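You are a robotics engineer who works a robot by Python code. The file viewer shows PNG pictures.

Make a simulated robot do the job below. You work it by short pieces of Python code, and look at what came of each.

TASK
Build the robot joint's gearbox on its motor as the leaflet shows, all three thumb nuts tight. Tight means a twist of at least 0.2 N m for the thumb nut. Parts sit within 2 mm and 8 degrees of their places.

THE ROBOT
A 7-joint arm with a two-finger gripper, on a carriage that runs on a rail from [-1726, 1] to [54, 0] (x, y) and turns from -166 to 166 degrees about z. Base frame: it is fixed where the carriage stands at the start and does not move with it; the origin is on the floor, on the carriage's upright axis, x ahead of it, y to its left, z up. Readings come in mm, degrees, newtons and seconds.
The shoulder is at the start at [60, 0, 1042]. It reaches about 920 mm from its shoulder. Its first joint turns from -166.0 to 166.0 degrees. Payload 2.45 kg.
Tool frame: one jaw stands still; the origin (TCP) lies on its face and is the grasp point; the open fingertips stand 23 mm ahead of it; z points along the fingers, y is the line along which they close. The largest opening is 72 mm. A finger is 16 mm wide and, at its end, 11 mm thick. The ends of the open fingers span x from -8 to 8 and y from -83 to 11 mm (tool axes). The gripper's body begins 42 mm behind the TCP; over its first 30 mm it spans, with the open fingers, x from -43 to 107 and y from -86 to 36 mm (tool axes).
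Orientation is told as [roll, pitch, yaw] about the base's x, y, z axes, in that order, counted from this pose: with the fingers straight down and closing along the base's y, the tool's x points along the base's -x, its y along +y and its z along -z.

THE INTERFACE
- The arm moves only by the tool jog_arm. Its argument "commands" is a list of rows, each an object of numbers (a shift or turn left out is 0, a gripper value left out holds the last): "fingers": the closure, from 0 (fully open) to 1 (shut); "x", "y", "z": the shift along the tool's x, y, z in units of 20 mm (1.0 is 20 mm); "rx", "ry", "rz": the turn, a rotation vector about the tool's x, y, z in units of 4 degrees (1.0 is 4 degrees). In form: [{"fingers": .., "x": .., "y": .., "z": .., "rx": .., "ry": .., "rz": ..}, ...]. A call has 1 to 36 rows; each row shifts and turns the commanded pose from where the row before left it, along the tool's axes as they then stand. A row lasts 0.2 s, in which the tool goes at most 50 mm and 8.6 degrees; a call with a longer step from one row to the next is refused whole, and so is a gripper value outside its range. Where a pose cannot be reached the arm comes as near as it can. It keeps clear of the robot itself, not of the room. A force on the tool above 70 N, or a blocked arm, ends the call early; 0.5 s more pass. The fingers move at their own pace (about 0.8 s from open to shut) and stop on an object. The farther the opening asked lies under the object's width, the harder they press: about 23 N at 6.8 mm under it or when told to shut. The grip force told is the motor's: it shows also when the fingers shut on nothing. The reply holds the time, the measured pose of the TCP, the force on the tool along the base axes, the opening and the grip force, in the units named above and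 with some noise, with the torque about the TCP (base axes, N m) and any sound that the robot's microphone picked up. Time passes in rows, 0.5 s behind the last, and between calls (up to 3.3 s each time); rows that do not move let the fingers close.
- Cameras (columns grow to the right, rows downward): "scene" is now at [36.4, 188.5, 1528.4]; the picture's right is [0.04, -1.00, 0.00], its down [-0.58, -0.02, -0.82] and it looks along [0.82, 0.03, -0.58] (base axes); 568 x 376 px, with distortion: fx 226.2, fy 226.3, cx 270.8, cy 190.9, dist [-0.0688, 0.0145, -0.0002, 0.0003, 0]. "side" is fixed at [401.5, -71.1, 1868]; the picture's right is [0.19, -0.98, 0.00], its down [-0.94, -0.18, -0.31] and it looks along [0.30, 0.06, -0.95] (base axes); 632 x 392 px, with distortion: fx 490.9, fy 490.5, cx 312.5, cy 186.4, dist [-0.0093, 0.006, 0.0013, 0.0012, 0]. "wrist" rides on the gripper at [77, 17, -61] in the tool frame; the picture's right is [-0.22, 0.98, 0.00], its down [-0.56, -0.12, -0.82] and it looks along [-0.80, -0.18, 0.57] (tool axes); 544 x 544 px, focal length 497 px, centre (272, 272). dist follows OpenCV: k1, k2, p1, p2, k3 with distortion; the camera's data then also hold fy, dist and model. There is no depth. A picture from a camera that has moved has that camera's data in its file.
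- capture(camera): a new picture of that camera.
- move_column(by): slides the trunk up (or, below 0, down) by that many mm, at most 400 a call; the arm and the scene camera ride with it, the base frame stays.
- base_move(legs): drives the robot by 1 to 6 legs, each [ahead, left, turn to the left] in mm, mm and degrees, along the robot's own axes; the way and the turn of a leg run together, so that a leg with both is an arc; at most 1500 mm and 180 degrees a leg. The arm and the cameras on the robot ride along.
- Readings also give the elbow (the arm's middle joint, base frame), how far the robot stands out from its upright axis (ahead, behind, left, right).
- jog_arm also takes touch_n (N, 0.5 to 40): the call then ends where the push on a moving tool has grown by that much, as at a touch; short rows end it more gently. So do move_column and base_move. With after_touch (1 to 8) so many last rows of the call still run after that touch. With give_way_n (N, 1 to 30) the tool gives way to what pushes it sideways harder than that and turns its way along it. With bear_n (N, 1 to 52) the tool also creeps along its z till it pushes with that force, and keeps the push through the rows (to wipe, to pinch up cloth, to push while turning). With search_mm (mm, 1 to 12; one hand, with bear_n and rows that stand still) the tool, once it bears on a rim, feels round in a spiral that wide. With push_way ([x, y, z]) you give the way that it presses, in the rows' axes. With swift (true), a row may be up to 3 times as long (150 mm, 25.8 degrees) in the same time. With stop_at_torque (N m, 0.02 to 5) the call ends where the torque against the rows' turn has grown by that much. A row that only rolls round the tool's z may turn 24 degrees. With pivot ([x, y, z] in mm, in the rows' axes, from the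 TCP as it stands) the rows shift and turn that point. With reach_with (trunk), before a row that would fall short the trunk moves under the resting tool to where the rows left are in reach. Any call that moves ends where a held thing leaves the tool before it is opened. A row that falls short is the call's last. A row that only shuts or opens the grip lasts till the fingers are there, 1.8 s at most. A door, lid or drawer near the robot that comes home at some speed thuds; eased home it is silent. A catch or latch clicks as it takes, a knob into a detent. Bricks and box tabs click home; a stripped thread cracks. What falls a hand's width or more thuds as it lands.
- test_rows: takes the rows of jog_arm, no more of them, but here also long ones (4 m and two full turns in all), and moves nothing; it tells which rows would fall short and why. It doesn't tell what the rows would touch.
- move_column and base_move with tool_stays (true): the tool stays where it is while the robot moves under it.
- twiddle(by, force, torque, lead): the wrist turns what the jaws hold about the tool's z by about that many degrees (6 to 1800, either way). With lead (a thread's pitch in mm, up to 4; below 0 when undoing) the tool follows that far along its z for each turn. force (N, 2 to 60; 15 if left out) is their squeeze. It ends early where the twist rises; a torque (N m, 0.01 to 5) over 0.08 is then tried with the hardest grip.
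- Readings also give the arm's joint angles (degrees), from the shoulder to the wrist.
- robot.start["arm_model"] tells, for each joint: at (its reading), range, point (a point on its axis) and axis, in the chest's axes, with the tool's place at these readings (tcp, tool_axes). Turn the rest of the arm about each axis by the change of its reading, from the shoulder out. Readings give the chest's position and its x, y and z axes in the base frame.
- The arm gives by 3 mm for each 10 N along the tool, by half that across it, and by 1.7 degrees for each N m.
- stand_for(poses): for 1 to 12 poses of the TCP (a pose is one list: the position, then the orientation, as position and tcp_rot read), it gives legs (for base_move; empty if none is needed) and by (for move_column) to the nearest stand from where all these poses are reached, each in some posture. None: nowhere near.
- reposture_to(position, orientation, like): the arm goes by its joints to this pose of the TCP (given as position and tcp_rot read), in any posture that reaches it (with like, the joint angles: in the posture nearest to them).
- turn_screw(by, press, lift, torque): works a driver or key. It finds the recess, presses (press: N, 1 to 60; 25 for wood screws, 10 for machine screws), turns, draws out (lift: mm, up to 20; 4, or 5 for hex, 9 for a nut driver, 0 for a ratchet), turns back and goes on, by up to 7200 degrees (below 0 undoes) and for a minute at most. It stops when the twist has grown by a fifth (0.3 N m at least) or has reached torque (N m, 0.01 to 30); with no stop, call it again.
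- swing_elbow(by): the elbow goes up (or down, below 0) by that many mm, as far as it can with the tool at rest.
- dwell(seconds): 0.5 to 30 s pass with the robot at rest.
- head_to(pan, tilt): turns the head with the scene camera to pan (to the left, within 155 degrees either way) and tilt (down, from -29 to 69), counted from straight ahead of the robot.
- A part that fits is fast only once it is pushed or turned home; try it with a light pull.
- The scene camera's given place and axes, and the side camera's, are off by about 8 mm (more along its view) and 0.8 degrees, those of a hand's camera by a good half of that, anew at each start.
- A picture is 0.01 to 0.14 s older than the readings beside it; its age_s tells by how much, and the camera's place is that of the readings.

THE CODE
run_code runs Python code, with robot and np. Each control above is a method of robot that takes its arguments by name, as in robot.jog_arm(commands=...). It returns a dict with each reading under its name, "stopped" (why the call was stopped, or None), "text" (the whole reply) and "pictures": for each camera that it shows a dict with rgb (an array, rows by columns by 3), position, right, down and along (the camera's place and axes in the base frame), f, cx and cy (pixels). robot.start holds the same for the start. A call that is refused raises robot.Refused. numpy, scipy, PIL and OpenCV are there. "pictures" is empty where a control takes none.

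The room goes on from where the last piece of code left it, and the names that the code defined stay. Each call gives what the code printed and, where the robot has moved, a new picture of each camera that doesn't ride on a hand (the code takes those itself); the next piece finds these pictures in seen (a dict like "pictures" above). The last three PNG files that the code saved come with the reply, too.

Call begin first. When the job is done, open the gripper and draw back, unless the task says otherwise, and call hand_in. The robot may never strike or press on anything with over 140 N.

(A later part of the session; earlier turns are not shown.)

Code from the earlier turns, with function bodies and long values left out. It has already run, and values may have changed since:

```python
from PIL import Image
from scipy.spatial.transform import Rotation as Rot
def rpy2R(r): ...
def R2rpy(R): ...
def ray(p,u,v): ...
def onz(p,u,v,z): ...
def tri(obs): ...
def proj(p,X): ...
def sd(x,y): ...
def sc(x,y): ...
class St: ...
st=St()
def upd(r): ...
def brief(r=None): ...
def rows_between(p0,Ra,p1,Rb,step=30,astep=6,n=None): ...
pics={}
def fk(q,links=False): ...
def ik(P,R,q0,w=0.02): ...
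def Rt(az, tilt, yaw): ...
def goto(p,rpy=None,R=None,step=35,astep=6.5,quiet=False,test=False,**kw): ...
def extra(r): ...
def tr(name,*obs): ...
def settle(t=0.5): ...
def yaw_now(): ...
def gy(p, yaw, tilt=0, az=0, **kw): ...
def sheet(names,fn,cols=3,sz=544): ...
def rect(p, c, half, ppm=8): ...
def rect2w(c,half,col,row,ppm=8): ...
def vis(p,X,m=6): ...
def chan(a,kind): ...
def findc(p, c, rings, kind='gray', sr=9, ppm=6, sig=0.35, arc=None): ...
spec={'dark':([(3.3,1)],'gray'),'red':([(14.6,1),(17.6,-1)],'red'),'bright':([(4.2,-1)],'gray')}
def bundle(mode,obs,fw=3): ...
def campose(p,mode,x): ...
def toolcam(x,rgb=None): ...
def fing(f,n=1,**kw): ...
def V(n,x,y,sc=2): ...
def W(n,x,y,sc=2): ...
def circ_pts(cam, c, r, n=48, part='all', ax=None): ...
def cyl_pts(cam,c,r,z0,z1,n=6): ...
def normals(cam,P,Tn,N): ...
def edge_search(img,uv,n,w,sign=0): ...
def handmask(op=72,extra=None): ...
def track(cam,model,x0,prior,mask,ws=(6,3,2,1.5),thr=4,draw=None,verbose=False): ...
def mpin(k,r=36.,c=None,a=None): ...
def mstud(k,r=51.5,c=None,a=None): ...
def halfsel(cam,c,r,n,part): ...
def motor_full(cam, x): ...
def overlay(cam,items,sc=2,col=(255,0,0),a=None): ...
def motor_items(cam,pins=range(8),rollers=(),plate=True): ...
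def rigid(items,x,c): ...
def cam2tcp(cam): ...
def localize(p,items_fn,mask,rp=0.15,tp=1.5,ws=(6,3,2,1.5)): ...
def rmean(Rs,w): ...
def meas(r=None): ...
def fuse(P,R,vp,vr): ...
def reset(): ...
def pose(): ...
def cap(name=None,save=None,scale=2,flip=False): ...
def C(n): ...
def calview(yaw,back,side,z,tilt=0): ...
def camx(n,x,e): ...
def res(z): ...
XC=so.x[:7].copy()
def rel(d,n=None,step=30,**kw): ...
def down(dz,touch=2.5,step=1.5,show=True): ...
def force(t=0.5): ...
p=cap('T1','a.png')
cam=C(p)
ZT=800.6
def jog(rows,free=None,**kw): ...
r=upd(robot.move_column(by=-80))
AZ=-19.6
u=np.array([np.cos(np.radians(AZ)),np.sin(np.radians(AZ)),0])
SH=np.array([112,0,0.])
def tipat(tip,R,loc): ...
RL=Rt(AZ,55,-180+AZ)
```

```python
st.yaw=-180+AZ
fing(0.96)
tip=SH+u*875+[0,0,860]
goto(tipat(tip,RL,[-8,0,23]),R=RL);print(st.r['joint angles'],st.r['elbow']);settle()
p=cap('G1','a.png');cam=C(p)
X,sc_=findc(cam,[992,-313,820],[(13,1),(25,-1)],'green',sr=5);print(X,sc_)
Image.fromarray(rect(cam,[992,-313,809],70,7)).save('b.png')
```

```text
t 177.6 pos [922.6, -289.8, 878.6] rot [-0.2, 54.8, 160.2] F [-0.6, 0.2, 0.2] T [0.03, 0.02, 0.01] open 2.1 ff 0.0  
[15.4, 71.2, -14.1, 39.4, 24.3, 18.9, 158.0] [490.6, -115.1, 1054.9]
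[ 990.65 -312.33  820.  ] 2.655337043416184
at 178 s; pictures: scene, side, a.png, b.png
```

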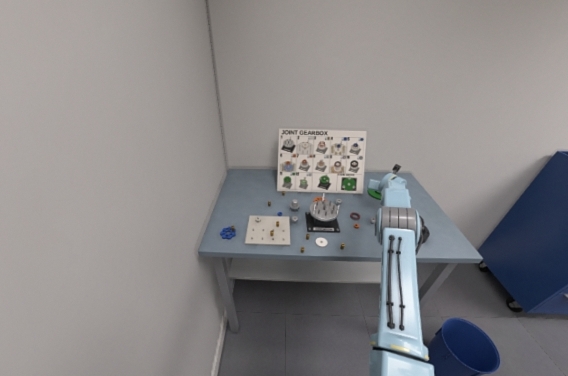

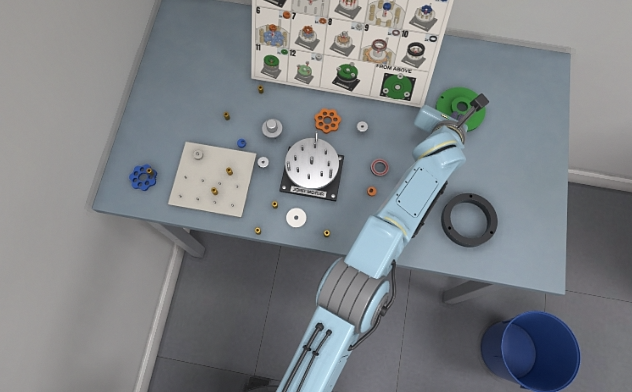

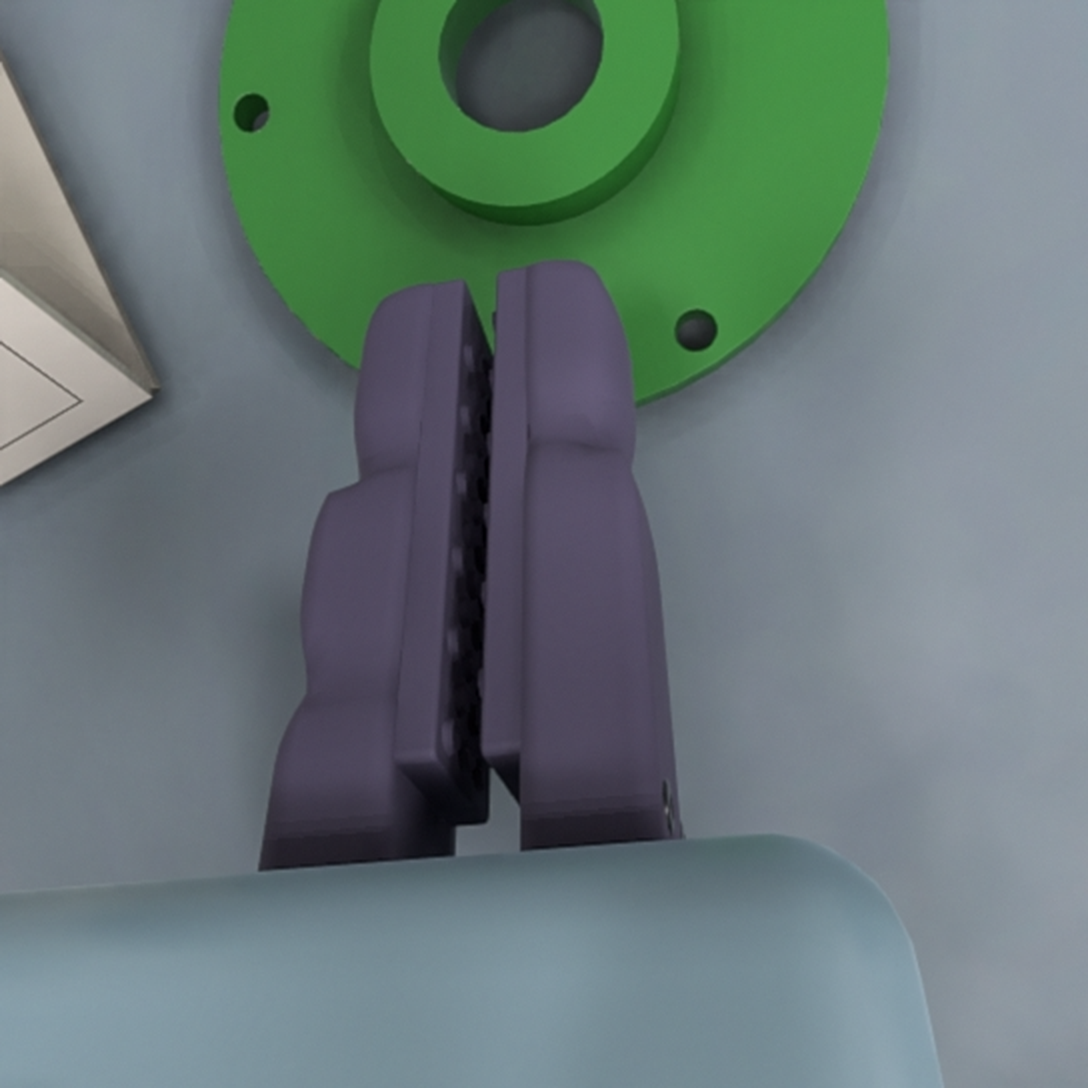

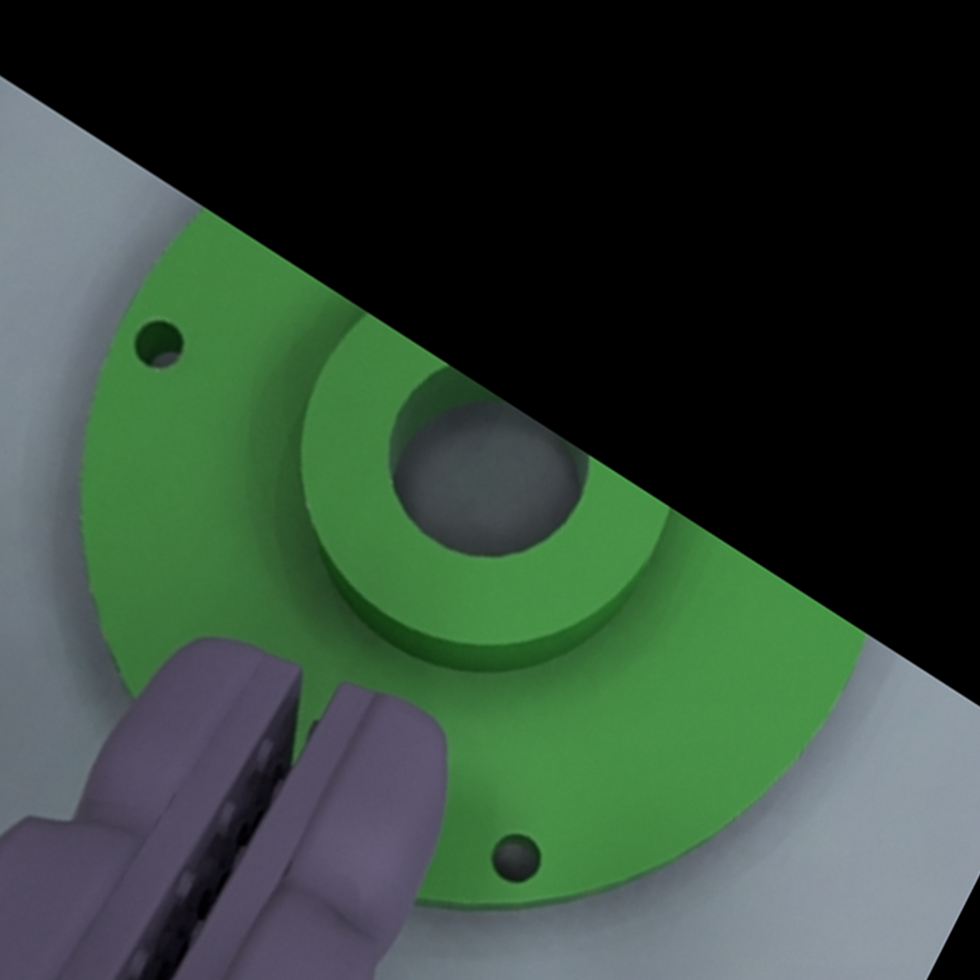

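```python
tip=SH+u*891+[0,0,818]
goto(tipat(tip,RL,[-8,0,23]),R=RL,step=15);print(st.r['joint angles'])
r=down(16,touch=3,step=1);print('tip',st.P+st.R@[-8,0,23]);print(force())
rel([0,0,-1.5]);print(force(),st.P+st.R@[-8,0,23]);cap('G2','a.png',1.5)
```

```text
t 179.1 pos [939.2, -294.5, 836.7] rot [0.0, 54.9, 160.3] F [-0.7, 1.0, 0.4] T [0.01, 0.01, 0.02] open 2.1 ff 0.1  
[15.9, 81.0, -18.8, 25.3, 23.4, 23.8, 161.9]
t 182.0 pos [939.8, -293.6, 826.8] rot [-0.1, 54.9, 160.3] F [-1.4, 0.1, 1.2] T [-0.02, -0.03, -0.04] open 2.1 ff 0.5 STOP stopped in row 12: the force on the tool changed by as much as was asked; the commanded pose now lies on the row's line, as far along as the tool got
   >> stopped in row 12: the force on the tool changed by as much as was asked; the commanded pose now lies on the row's line, as far along as the tool got
tip [ 952.21 -298.19  807.74]
[ 0.14 -0.36  0.35]
[-0.68  0.46  3.69] [ 952.21 -298.19  806.24]
at 184 s; pictures: scene, side, a.png
```

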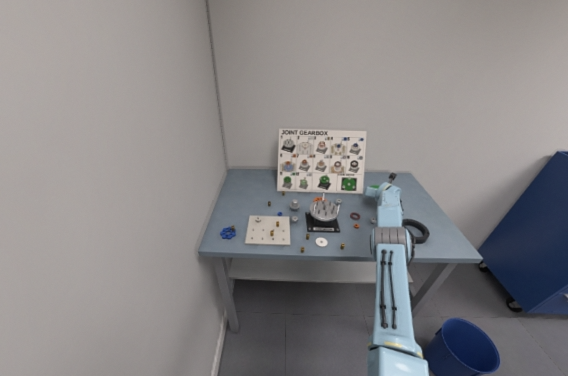

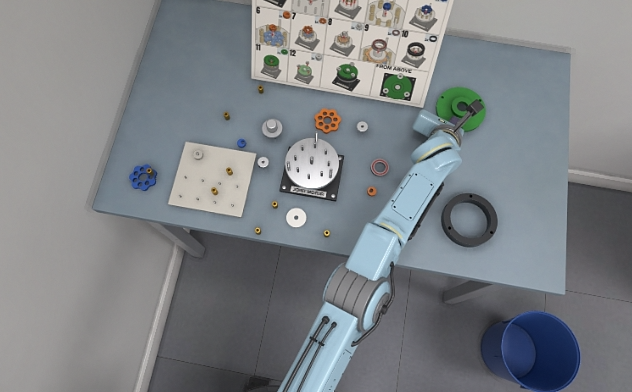

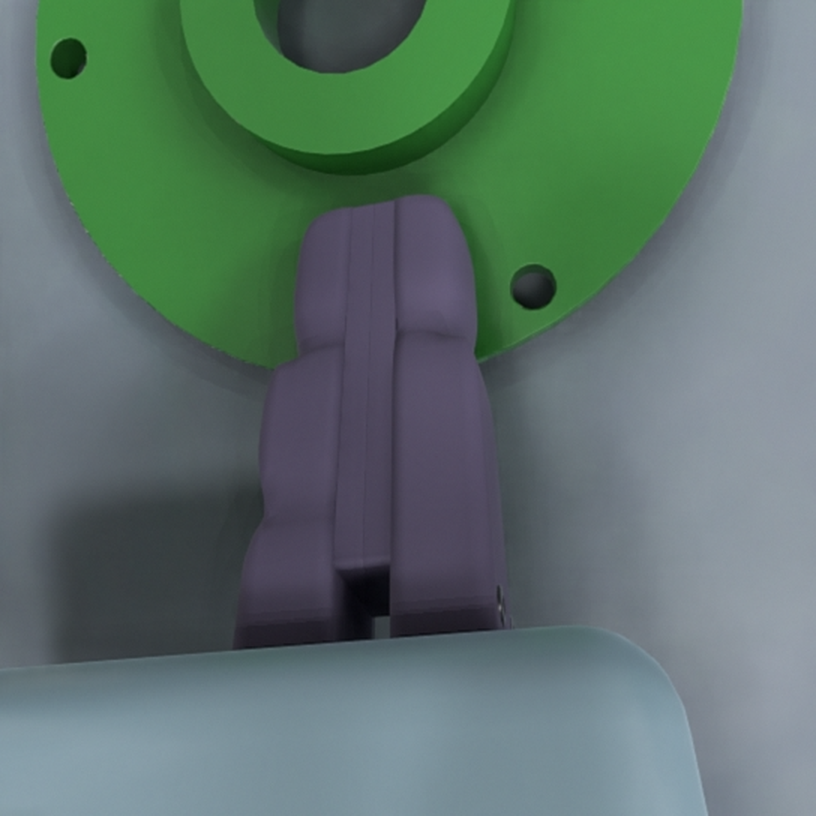

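```python
brief()
rel([0,0,-1.2]);print(force())
r=rel(-20*u,n=8);brief();print(force(),st.P+st.R@[-8,0,23],st.odd)
p=cap('G3','a.png',1.5);print(findc(C(p),[972,-305.6,819],[(13,1),(25,-1)],'green',sr=20))
```

```text
t 183.7 pos [939.0, -294.0, 827.3] rot [0.1, 55.1, 160.2] F [-0.3, 1.3, 3.6] T [0.0, -0.06, 0.02] open 0.0 ff 2.8  
[-1.33  0.49  5.27]
t 186.5 pos [921.2, -287.3, 828.3] rot [0.2, 55.3, 160.3] F [1.8, -0.6, 5.4] T [-0.01, -0.14, 0.01] open 0.0 ff 3.8  
[ 1.94 -0.43  5.32] [ 933.37 -291.48  805.04] False
(array([ 977.72, -308.  ,  819.  ]), np.float64(1.2664774927280074))
at 187 s; pictures: scene, side, a.png
```

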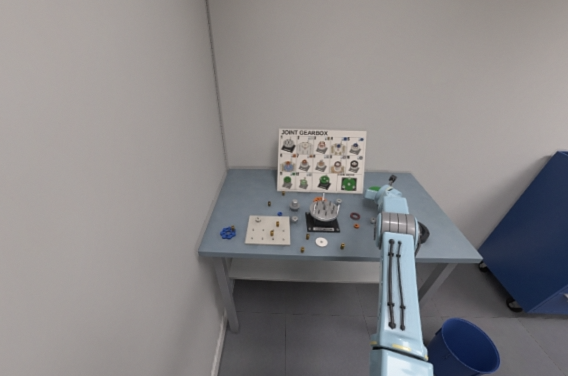

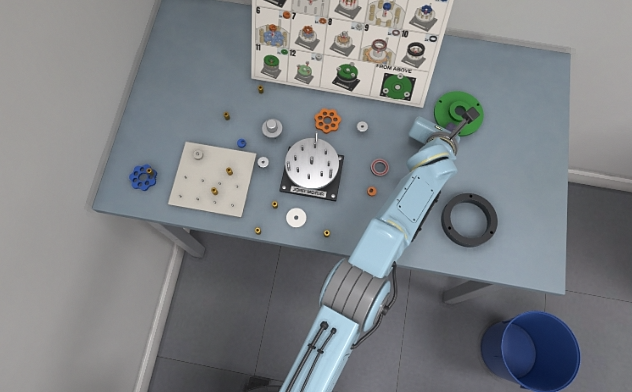

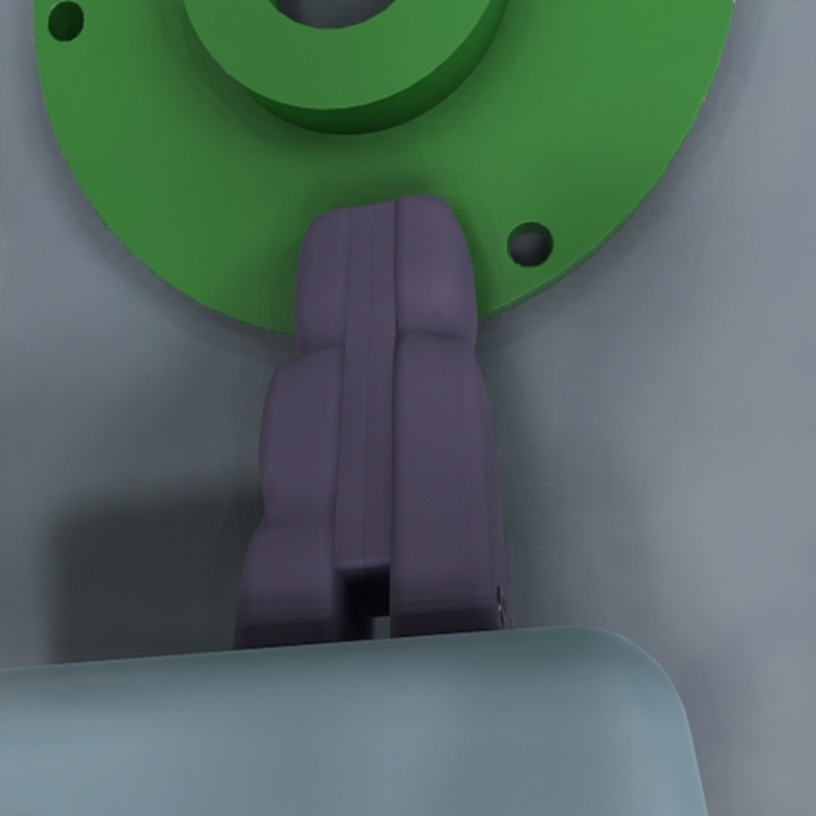

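```python
_jog0=jog
def jog(rows,free=None,**kw):
    rows=[dict(w) for w in rows]
    for w in rows:
        if 'fingers' in w: st.f=w['fingers']
        else: w['fingers']=float(st.f)
    return _jog0(rows,free=free,**kw)
st.f=0.96
def lidpos(guess,name=None,save=None):
    p=cap(name,save,1.5);X,s_=findc(C(p),[*guess,819],[(13,1),(25,-1)],'green',sr=15);print('lid',X,round(s_,2),'radial',(X-SH)@u);return X[:2]
rel([0,0,8]);rel(u*9,n=2)
r=down(10,touch=3,step=1);print('tip',st.P+st.R@[-8,0,23])
rel([0,0,-3.5]);print(force())
L=lidpos([977.7,-308])
r=rel(-30*u,n=20);brief();print(force(),st.P+st.R@[-8,0,23],st.odd)
L=lidpos(L-25*u[:2],'G4','a.png')
```

```text
t 190.5 pos [928.8, -290.9, 828.0] rot [0.1, 54.8, 160.3] F [-0.6, -0.2, -0.9] T [0.0, -0.01, 0.03] open 1.9 ff 0.1 STOP stopped in row 6: the force on the tool changed by as much as was asked; the commanded pose now lies on the row's line, as far along as the tool got
   >> stopped in row 6: the force on the tool changed by as much as was asked; the commanded pose now lies on the row's line, as far along as the tool got
tip [ 941.36 -295.61  808.33]
[-0.1   2.2   5.24]
lid [ 977.75 -309.31  819.  ] 2.05 radial 919.345354893844
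t 195.6 pos [903.5, -281.9, 827.6] rot [0.0, 55.4, 160.4] F [3.0, -0.1, 8.1] T [-0.04, -0.16, 0.02] open 0.0 ff 3.1  
[ 2.99 -0.09  7.72] [ 913.1  -285.55  804.83] False
lid [ 955.49 -301.93  819.  ] 1.43 radial 895.8958952938846
at 196 s; pictures: scene, side, a.png
```

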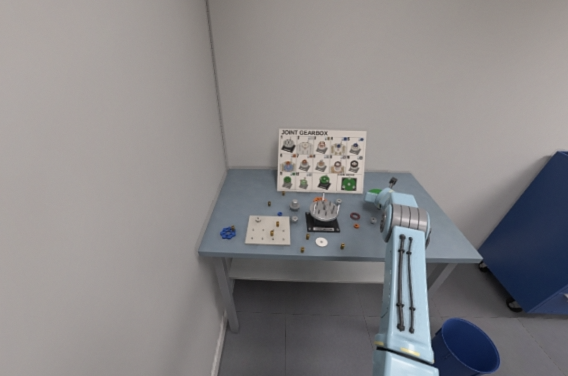

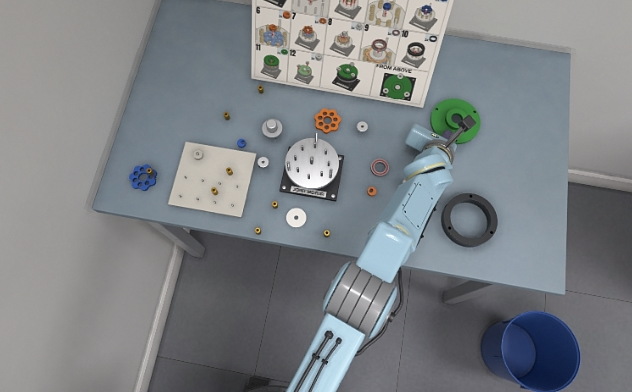

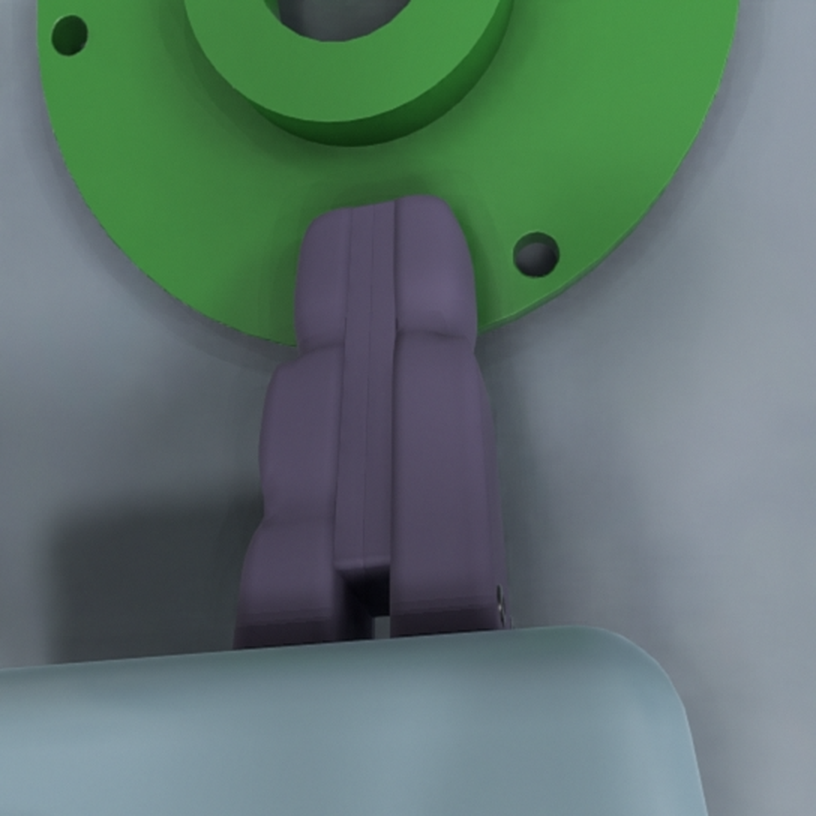

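```python
rel([0,0,8]);rel(u*6,n=2)
r=down(10,touch=3,step=1,show=False);print('tip',st.P+st.R@[-8,0,23])
rel([0,0,-3.5]);print(force())
r=rel(-33*u,n=22);brief();print(force(),st.P+st.R@[-8,0,23],st.odd)
rel([0,0,10]);rel(u*30+[0,0,45]);fing(0);settle()
L=lidpos(L-26*u[:2],'G5','a.png')
cam=C('G5')
def lid_model(cam,x):
    c=np.array([x[0],x[1]]);out=[]
    for r,z,n in ((x[4],x[2],48),(x[5],x[2],36)):
        P,t,d=circ_pts(cam,[0,0,0],1,n);out.append((np.array([*c,z])+d*r,t,d,'rgb',0))
    P,t,d=circ_pts(cam,[0,0,0],1,90);out.append((np.array([*c,x[3]])+d*57.5,t,d,'green',-1))
    for k in range(3):
        P,t,d=circ_pts(cam,[0,0,0],1,16);out.append((np.array([*mstud(k,51.5,c,x[6]),x[3]])+d*x[7],t,d,'rgb',0))
    return out
x,info=track(cam,lid_model,[*L,819,807.5,25,13,65,3.3],[2,2,2,2,1,1,8,.5],handmask(),ws=(10,6,3,2,1.5));print(x,info['n'],info['inl'])
Image.fromarray(overlay(cam,lid_model(cam,x))).save('a.png')
```

```text
tip [ 918.54 -287.64  808.03]
[-0.65  2.38  6.41]
t 204.9 pos [874.8, -273.0, 827.2] rot [0.3, 55.6, 160.4] F [2.9, -0.3, 9.4] T [-0.07, -0.15, 0.04] open 0.0 ff 3.1  
[ 2.98 -0.43  7.26] [ 887.46 -276.57  804.53] False
lid [ 934.91 -296.32  819.  ] 2.87 radial 874.6303156626523
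[ 934.45 -296.15  820.19  808.86   24.89   13.29   66.93    3.43] 160 157
at 209 s; pictures: scene, side, a.png
```

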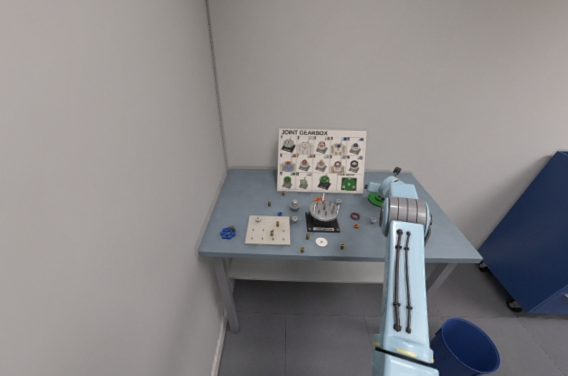

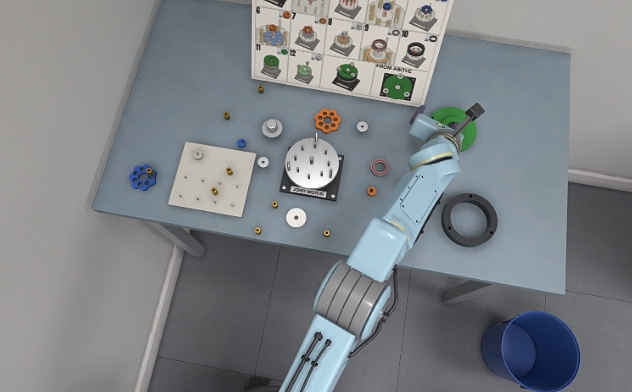

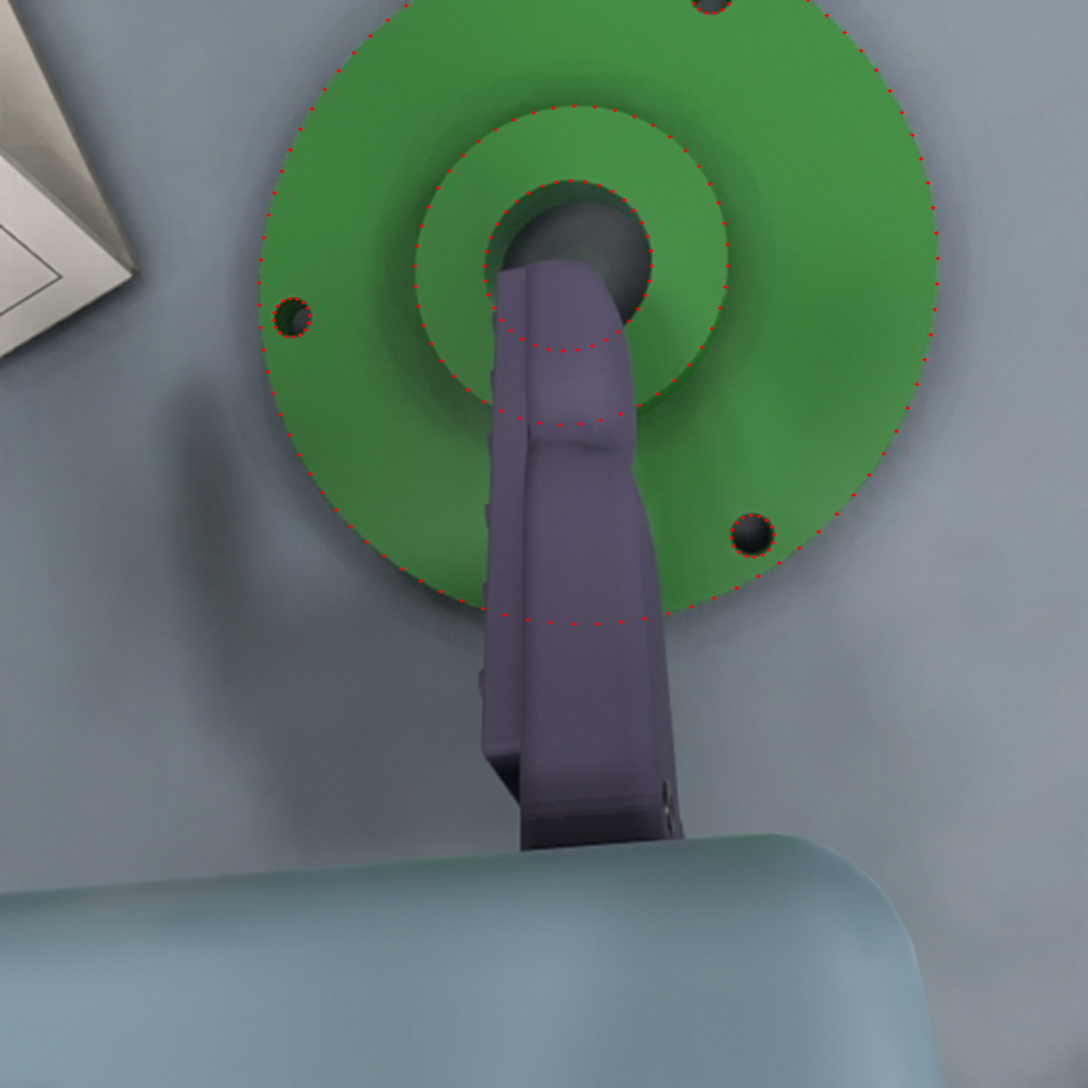

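```python
LID=x.copy()
RG=Rt(AZ,50,-180+AZ)
c=np.array([LID[0],LID[1],809.6])+u*1.0
Pg=tipat(c,RG,[-8,-26.5,23])
goto(Pg+[0,0,25],R=RG,step=15)
r=goto(Pg,R=RG,step=3,touch_n=4);print(st.r['joint angles'])
cap('G6','a.png',1.5)
fing(0.42,2);brief()
fing(1,2);brief()
rel([0,0,10],n=3);brief();print(force(),st.r['torque'])
rel([0,0,40],n=3);brief();cap('G7','b.png',1.5)
```

```text
t 210.0 pos [916.2, -317.9, 855.0] rot [-0.3, 50.2, 160.0] F [0.2, -0.2, 0.0] T [0.01, -0.02, 0.0] open 71.9 ff 0.0  
t 212.1 pos [915.9, -316.7, 831.7] rot [-0.3, 50.2, 160.0] F [0.9, 0.2, -0.4] T [0.0, 0.01, -0.02] open 71.9 ff 0.1  
[17.8, 78.4, -18.3, 30.0, 26.4, 27.6, 154.9]
t 213.3 pos [915.9, -316.3, 832.1] rot [0.0, 50.4, 160.4] F [1.1, 0.3, 0.1] T [0.14, -0.03, -0.03] open 49.6 ff 23.0  
t 213.9 pos [915.9, -316.3, 832.1] rot [-0.2, 50.5, 160.2] F [-0.3, -0.1, 0.8] T [0.2, -0.04, -0.04] open 49.6 ff 22.2  
t 215.2 pos [916.0, -317.8, 841.7] rot [0.1, 50.0, 160.3] F [-0.5, -0.6, -2.6] T [-0.06, 0.06, 0.0] open 49.6 ff 22.1  
[ 0.03 -0.17 -2.4 ] [-0.02, 0.07, 0.01]
t 216.6 pos [915.0, -317.1, 881.7] rot [0.0, 50.0, 160.3] F [0.7, -0.3, -2.5] T [-0.05, 0.03, -0.01] open 49.6 ff 21.9
at 217 s; pictures: scene, side, a.png, b.png
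```

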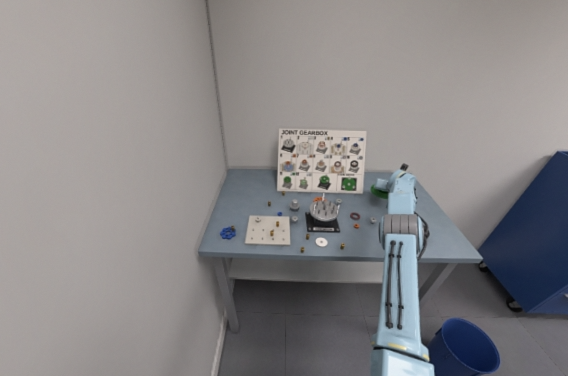

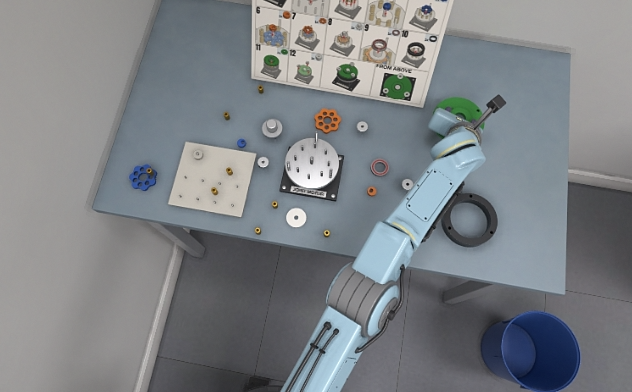

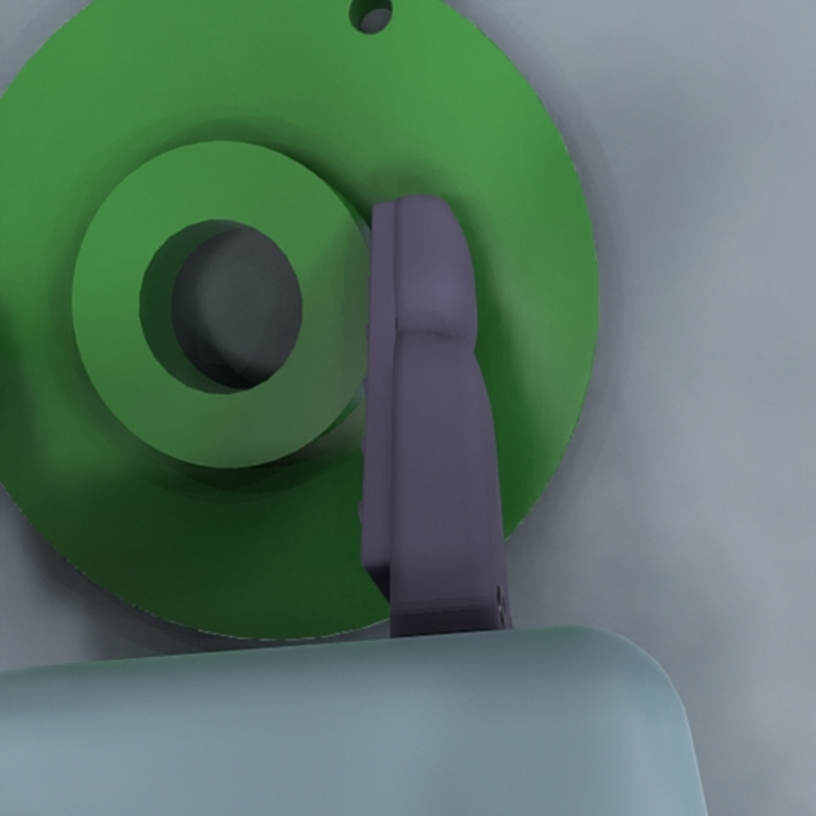

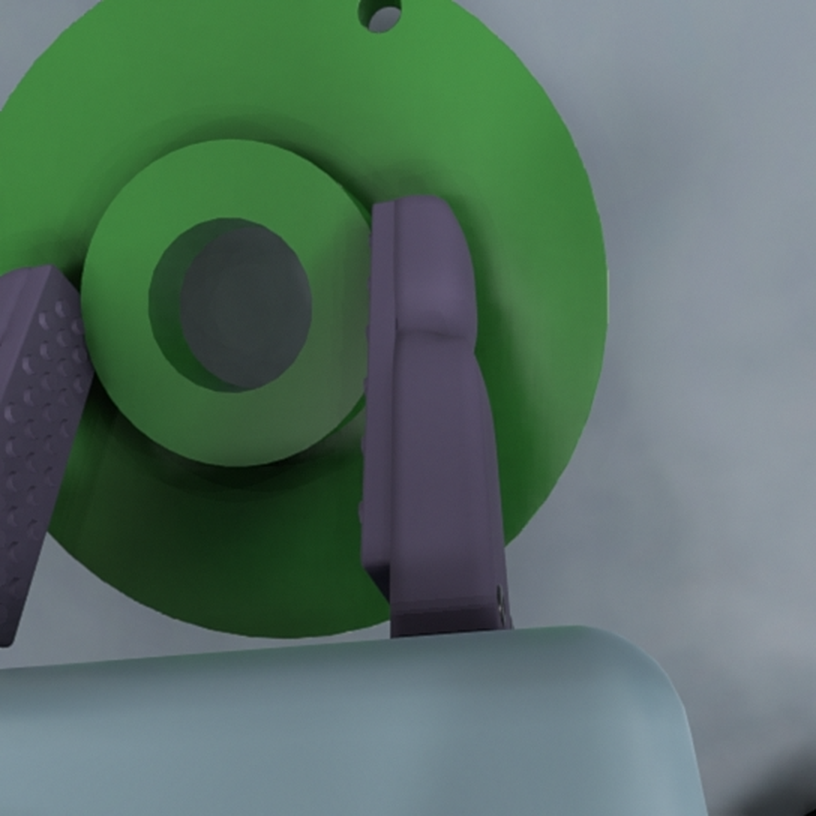

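```python
print('edge',onz(*V('S2',1000,733),ZT),onz(*V('S7',900,578),ZT),onz(*V('S3',100,841),ZT))
loc=RG.T@(np.array([LID[0],LID[1],ZT])+1.5*RG[:,1]-Pg)  # lid's bottom centre in the tool
print(loc)
R2=Rt(AZ+53,50,-180+AZ+53)
rel([0,0,15])
goto(tipat([668,-208,866],R2,loc),R=R2,test=True)
goto(tipat([668,-208,866],R2,loc),R=R2,step=14,astep=3);print(st.r['joint angles'],st.r['elbow']);st.yaw=-180+AZ+53
cap('G8','a.png',1.5)
```

```text
edge [ 600.5  -101.35  800.6 ] [ 608.01 -312.65  800.6 ] [599.17 387.9  800.6 ]
[-15.54 -25.    28.02]
every row is in reach
t 221.7 pos [673.2, -234.6, 894.0] rot [0.2, 49.9, -146.4] F [0.5, -0.7, -2.7] T [-0.05, -0.01, -0.01] open 49.6 ff 22.7  
[64.1, 52.4, 46.7, 96.5, 20.1, 28.9, 78.1] [284.8, -289.6, 1187.7]
at 222 s; pictures: scene, side, a.png
```

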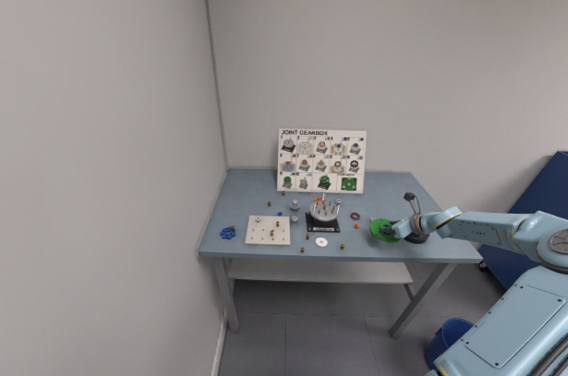

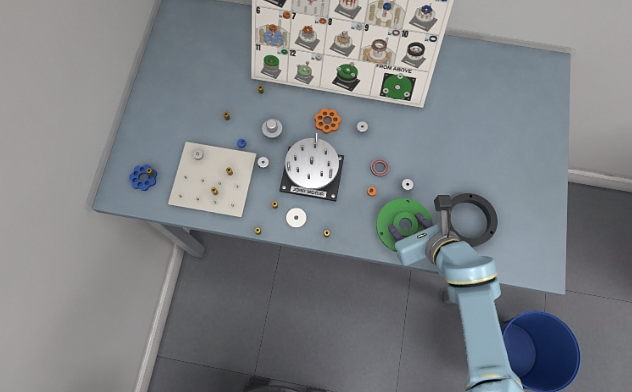

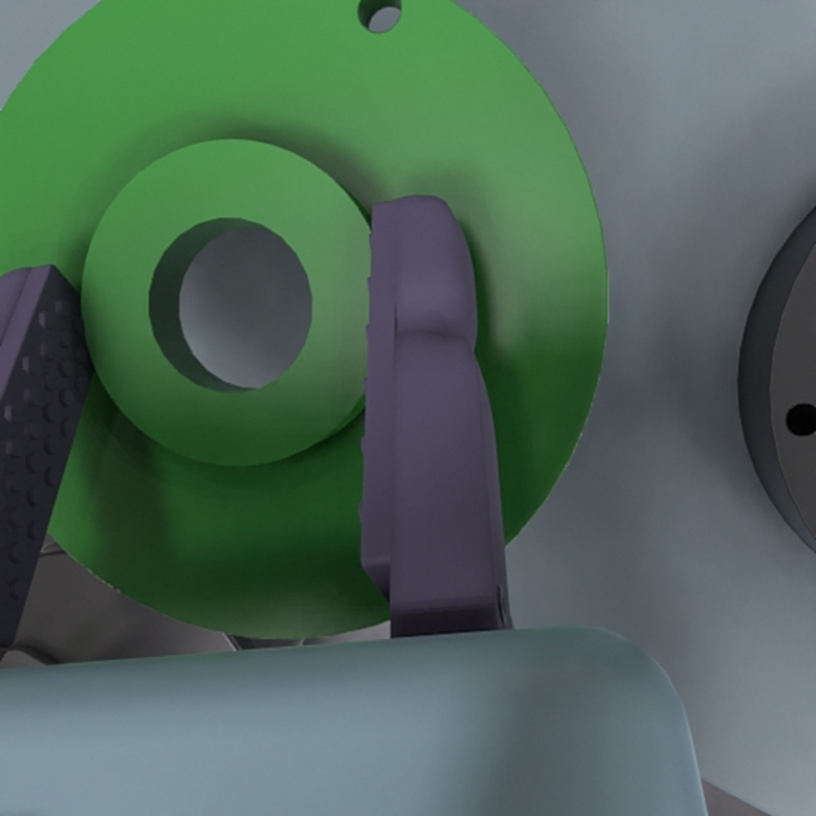

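```python
goto(tipat([670,-208,808],R2,loc),R=R2,step=12)
r=down(12,touch=3,step=1);print(force(),st.P+st.R@loc)
fing(0.2,2);brief()
rel(R2[:,1]*3);rel([0,0,40],n=3);brief();cap('G9','a.png',1.5)
goto([640,-200,990],R=Rt(0,10,-140),step=25,astep=5);st.yaw=-140
print(st.r['joint angles'],st.r['elbow'])
r=upd(robot.swing_elbow(by=150));print(r['text'])
```

```text
t 223.2 pos [675.4, -236.0, 838.8] rot [0.2, 49.9, -146.4] F [-0.2, -0.6, -1.7] T [-0.03, -0.06, 0.0] open 49.6 ff 22.6  
t 225.5 pos [674.2, -236.8, 831.6] rot [-0.1, 50.0, -146.7] F [-0.5, 0.1, 0.7] T [0.07, -0.01, -0.02] open 49.6 ff 22.3 STOP stopped in row 9: the force on the tool changed by as much as was asked; the commanded pose now lies on the row's line, as far along as the tool got
   >> stopped in row 9: the force on the tool changed by as much as was asked; the commanded pose now lies on the row's line, as far along as the tool got
[0.39 0.35 0.11] [ 669.04 -209.5   801.71]
t 226.8 pos [674.3, -236.9, 831.6] rot [0.0, 50.0, -146.7] F [-0.8, -0.1, 0.0] T [0.01, -0.02, -0.02] open 57.5 ff 0.0  
t 228.4 pos [675.6, -239.3, 871.0] rot [-0.2, 49.9, -146.6] F [-0.6, -1.0, 0.1] T [0.0, 0.02, -0.01] open 57.5 ff 0.1  
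t 230.6 pos [638.9, -199.1, 990.1] rot [6.6, 7.6, -139.7] F [0.1, 0.4, 0.6] T [0.01, 0.02, 0.02] open 57.5 ff 0.0  
[26.5, 29.7, 6.9, 89.9, -16.2, 59.7, 103.6] [322.2, -98.1, 1294.4]
t: 231.1
position: [639.0, -199.0, 990.0]
tcp_rot: [6.6, 7.6, -139.7]
wrist_force: [-0.2, 0.0, 0.1]
torque: [0.03, -0.02, -0.01]
opening: 57.5
finger_force: 0.1
joint angles: [26.5, 29.8, 6.9, 89.8, -16.2, 59.7, 103.6]
elbow: [322.2, -98.1, 1294.4]
out of reach, approached as far as the arm can: row 1
trunk travel left (down, up): [-445.0, 145.0]
robot x, y, heading: [48.6, -2.7, 0.0]
stands out: [674.0, 1987.0, 229.0, 263.0]
chest position: [49.9, 0.1, 961.2]
chest axes: [[1.0, 0.0, 0.0], [0.0, 1.0, 0.0], [0.0, 0.0, 1.0]]
head pan, tilt: [2.3, 35.3]
at 231 s; pictures: scene, side, a.png
```

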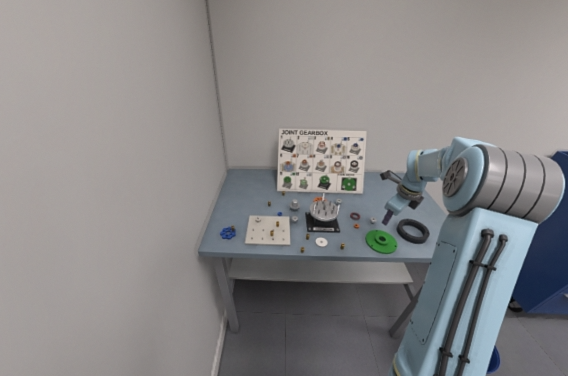

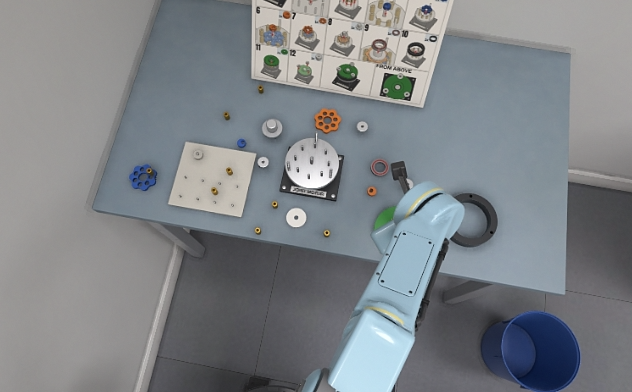

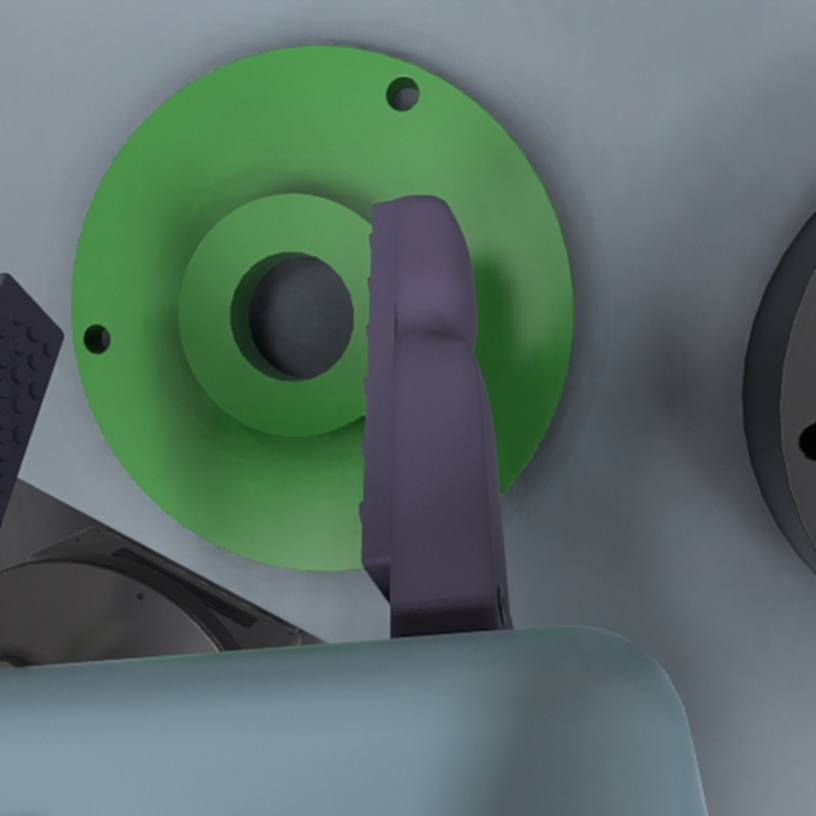

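```python
goto([630,-60,990],R=Rt(0,0,-100),quiet=True);st.yaw=-100
r=upd(robot.move_column(by=55));reset()
gy([620,35,960],0,quiet=True);fing(0.2)
goto([622,42,870],[0,0,0]);settle()
p=cap('W1');cam=C(p)
def unit(cam,c,r,n,part):
    P,t,d=circ_pts(cam,c,r,n,part);return t,d
def ringmodel(cam0,c0,spec):
    # spec: list of (r index or value, z index or value, part, chan, sign, n)
    pre=[unit(cam0,[c0[0],c0[1],c0[2]],sp[6] if len(sp)>6 else 10,sp[5],sp[2]) for sp in spec]
    def m(cam,x):
        out=[]
        for (t,d),sp in zip(pre,spec):
            r=sp[0](x) if callable(sp[0]) else sp[0];z=sp[1](x) if callable(sp[1]) else sp[1]
            out.append((np.array([x[0],x[1],z])+d*r,t,d,sp[3],sp[4]))
        return out
    return m
X,_=findc(cam,[655,18,803],[(22,-1),(5.3,1)],sr=10);print(X)
m=ringmodel(cam,X,[(lambda x:x[3],lambda x:x[2],'all','gray',-1,60),(lambda x:x[4],lambda x:x[2],'all','gray',1,24)])
x,info=track(cam,m,[*X,22,5.3],[3,3,.3,2,2],handmask(st.r['opening']));print(x,info['n'],info['inl'])
Image.fromarray(overlay(cam,m(cam,x))).save('a.png')
```

```text
t 239.3 pos [623.4, 40.9, 869.2] rot [0.0, 0.2, 0.2] F [-0.2, -0.4, -0.3] T [0.0, 0.03, 0.0] open 57.4 ff 0.0  
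[663.45  19.93 803.  ]
[663.6   20.08 803.    22.53   4.92] 62 62
at 240 s; pictures: scene, side, a.png
```

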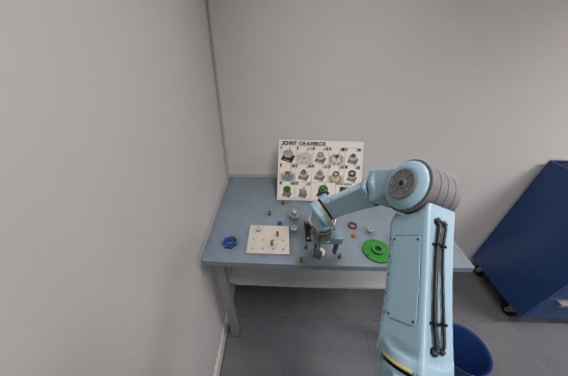

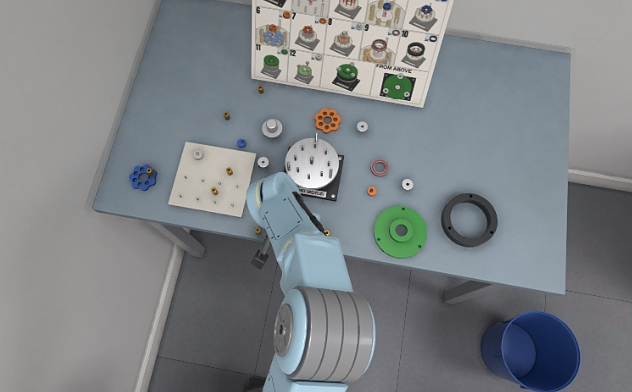

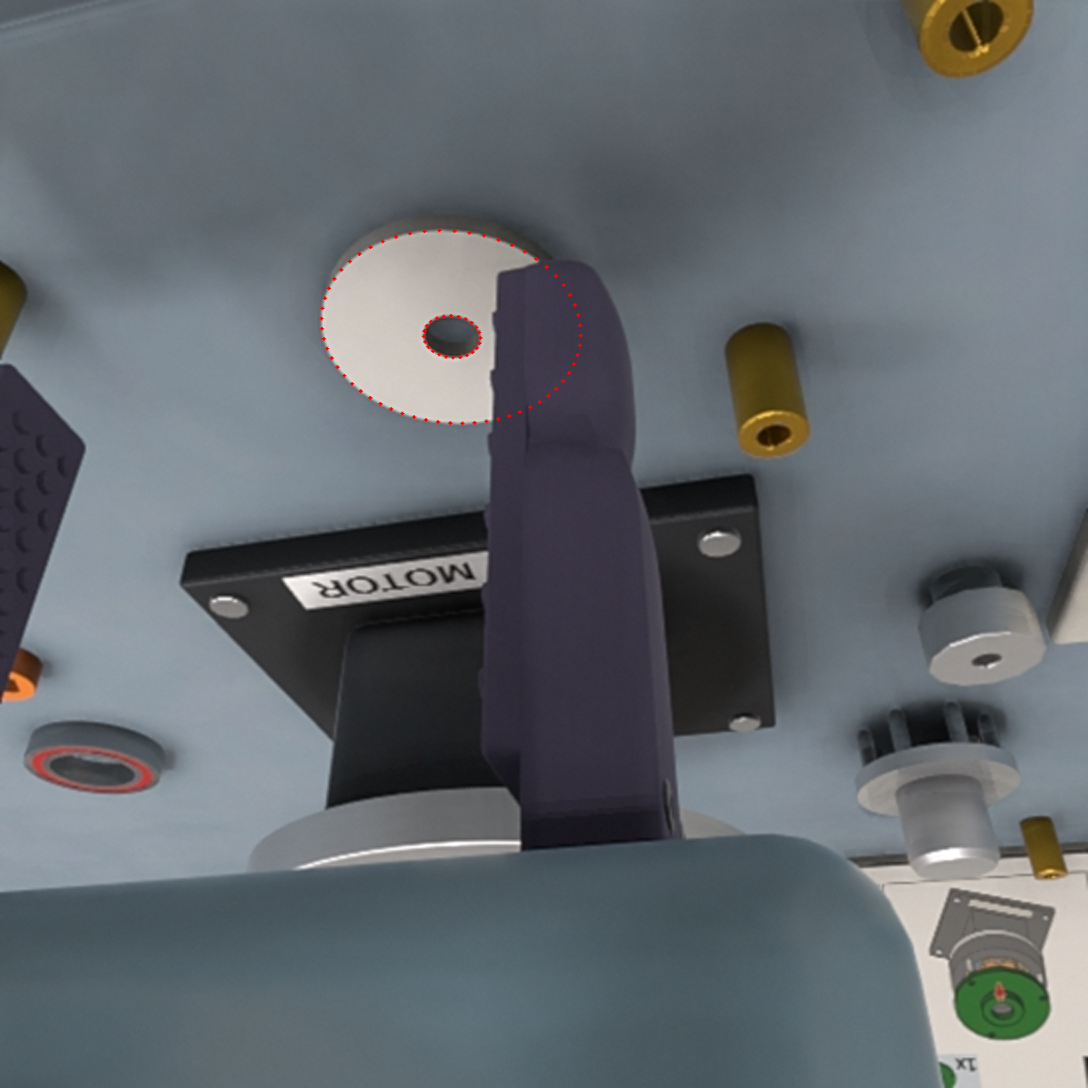

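```python
for n in ('W1','M1','M2','K0','F1.0'):
    cam=C(n);c0=[663,20,803.6]
    m=ringmodel(cam,c0,[(lambda x:x[3],lambda x:x[2],'all','gray',-1,60),(lambda x:x[4],lambda x:x[2],'all','gray',1,24)])
    x,info=track(cam,m,[*c0,22.4,4.9],[3,3,.05,2,2],handmask(pics[n].get('op',72) if n!='F1.0' else 0));print(n,x,info['n'],info['inl'])
def op2f(o): return float(np.clip(1-(o+0.5)/72.6,0,1))
WSH=np.array([663.0,20.2])
fing(op2f(54))
P=np.array([WSH[0],WSH[1]+22.4+1.2,ZT+23+0.4])
goto([P[0]-3,P[1],860],[0,0,0]);goto(P+[0,0,22],[0,0,0],step=4,touch_n=3)
goto(P,[0,0,0],step=2.5,touch_n=3);cap('W2','a.png',1.5);print(force())
```

```text
W1 [663.07  20.28 803.6   22.43   4.9 ] 62 62
M1 [660.34  21.36 803.6   22.17   4.76] 40 40
M2 [660.93  21.14 803.6   22.2    4.78] 49 49
K0 [660.1   21.52 803.6   22.25   4.72] 84 84
F1.0 [659.96  22.61 803.6   22.42   4.72] 61 61
t 241.2 pos [660.3, 44.3, 860.0] rot [0.0, 0.1, 0.2] F [0.2, -0.3, 0.1] T [0.0, 0.0, 0.02] open 54.5 ff 0.2  
t 242.3 pos [663.4, 42.3, 845.5] rot [0.0, -0.3, -0.4] F [0.1, 0.0, 0.3] T [0.01, -0.02, 0.02] open 54.5 ff 0.0  
t 244.7 pos [664.0, 42.4, 826.0] rot [0.0, -0.4, -0.4] F [-0.8, 0.2, 1.3] T [0.0, 0.02, 0.01] open 54.5 ff 0.0 STOP stopped in row 9: the force on the tool changed by as much as was asked; the commanded pose now lies on the row's line, as far along as the tool got
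   >> stopped in row 9: the force on the tool changed by as much as was asked; the commanded pose now lies on the row's line, as far along as the tool got
[0.08 0.13 0.49]
at 245 s; pictures: scene, side, a.png
```

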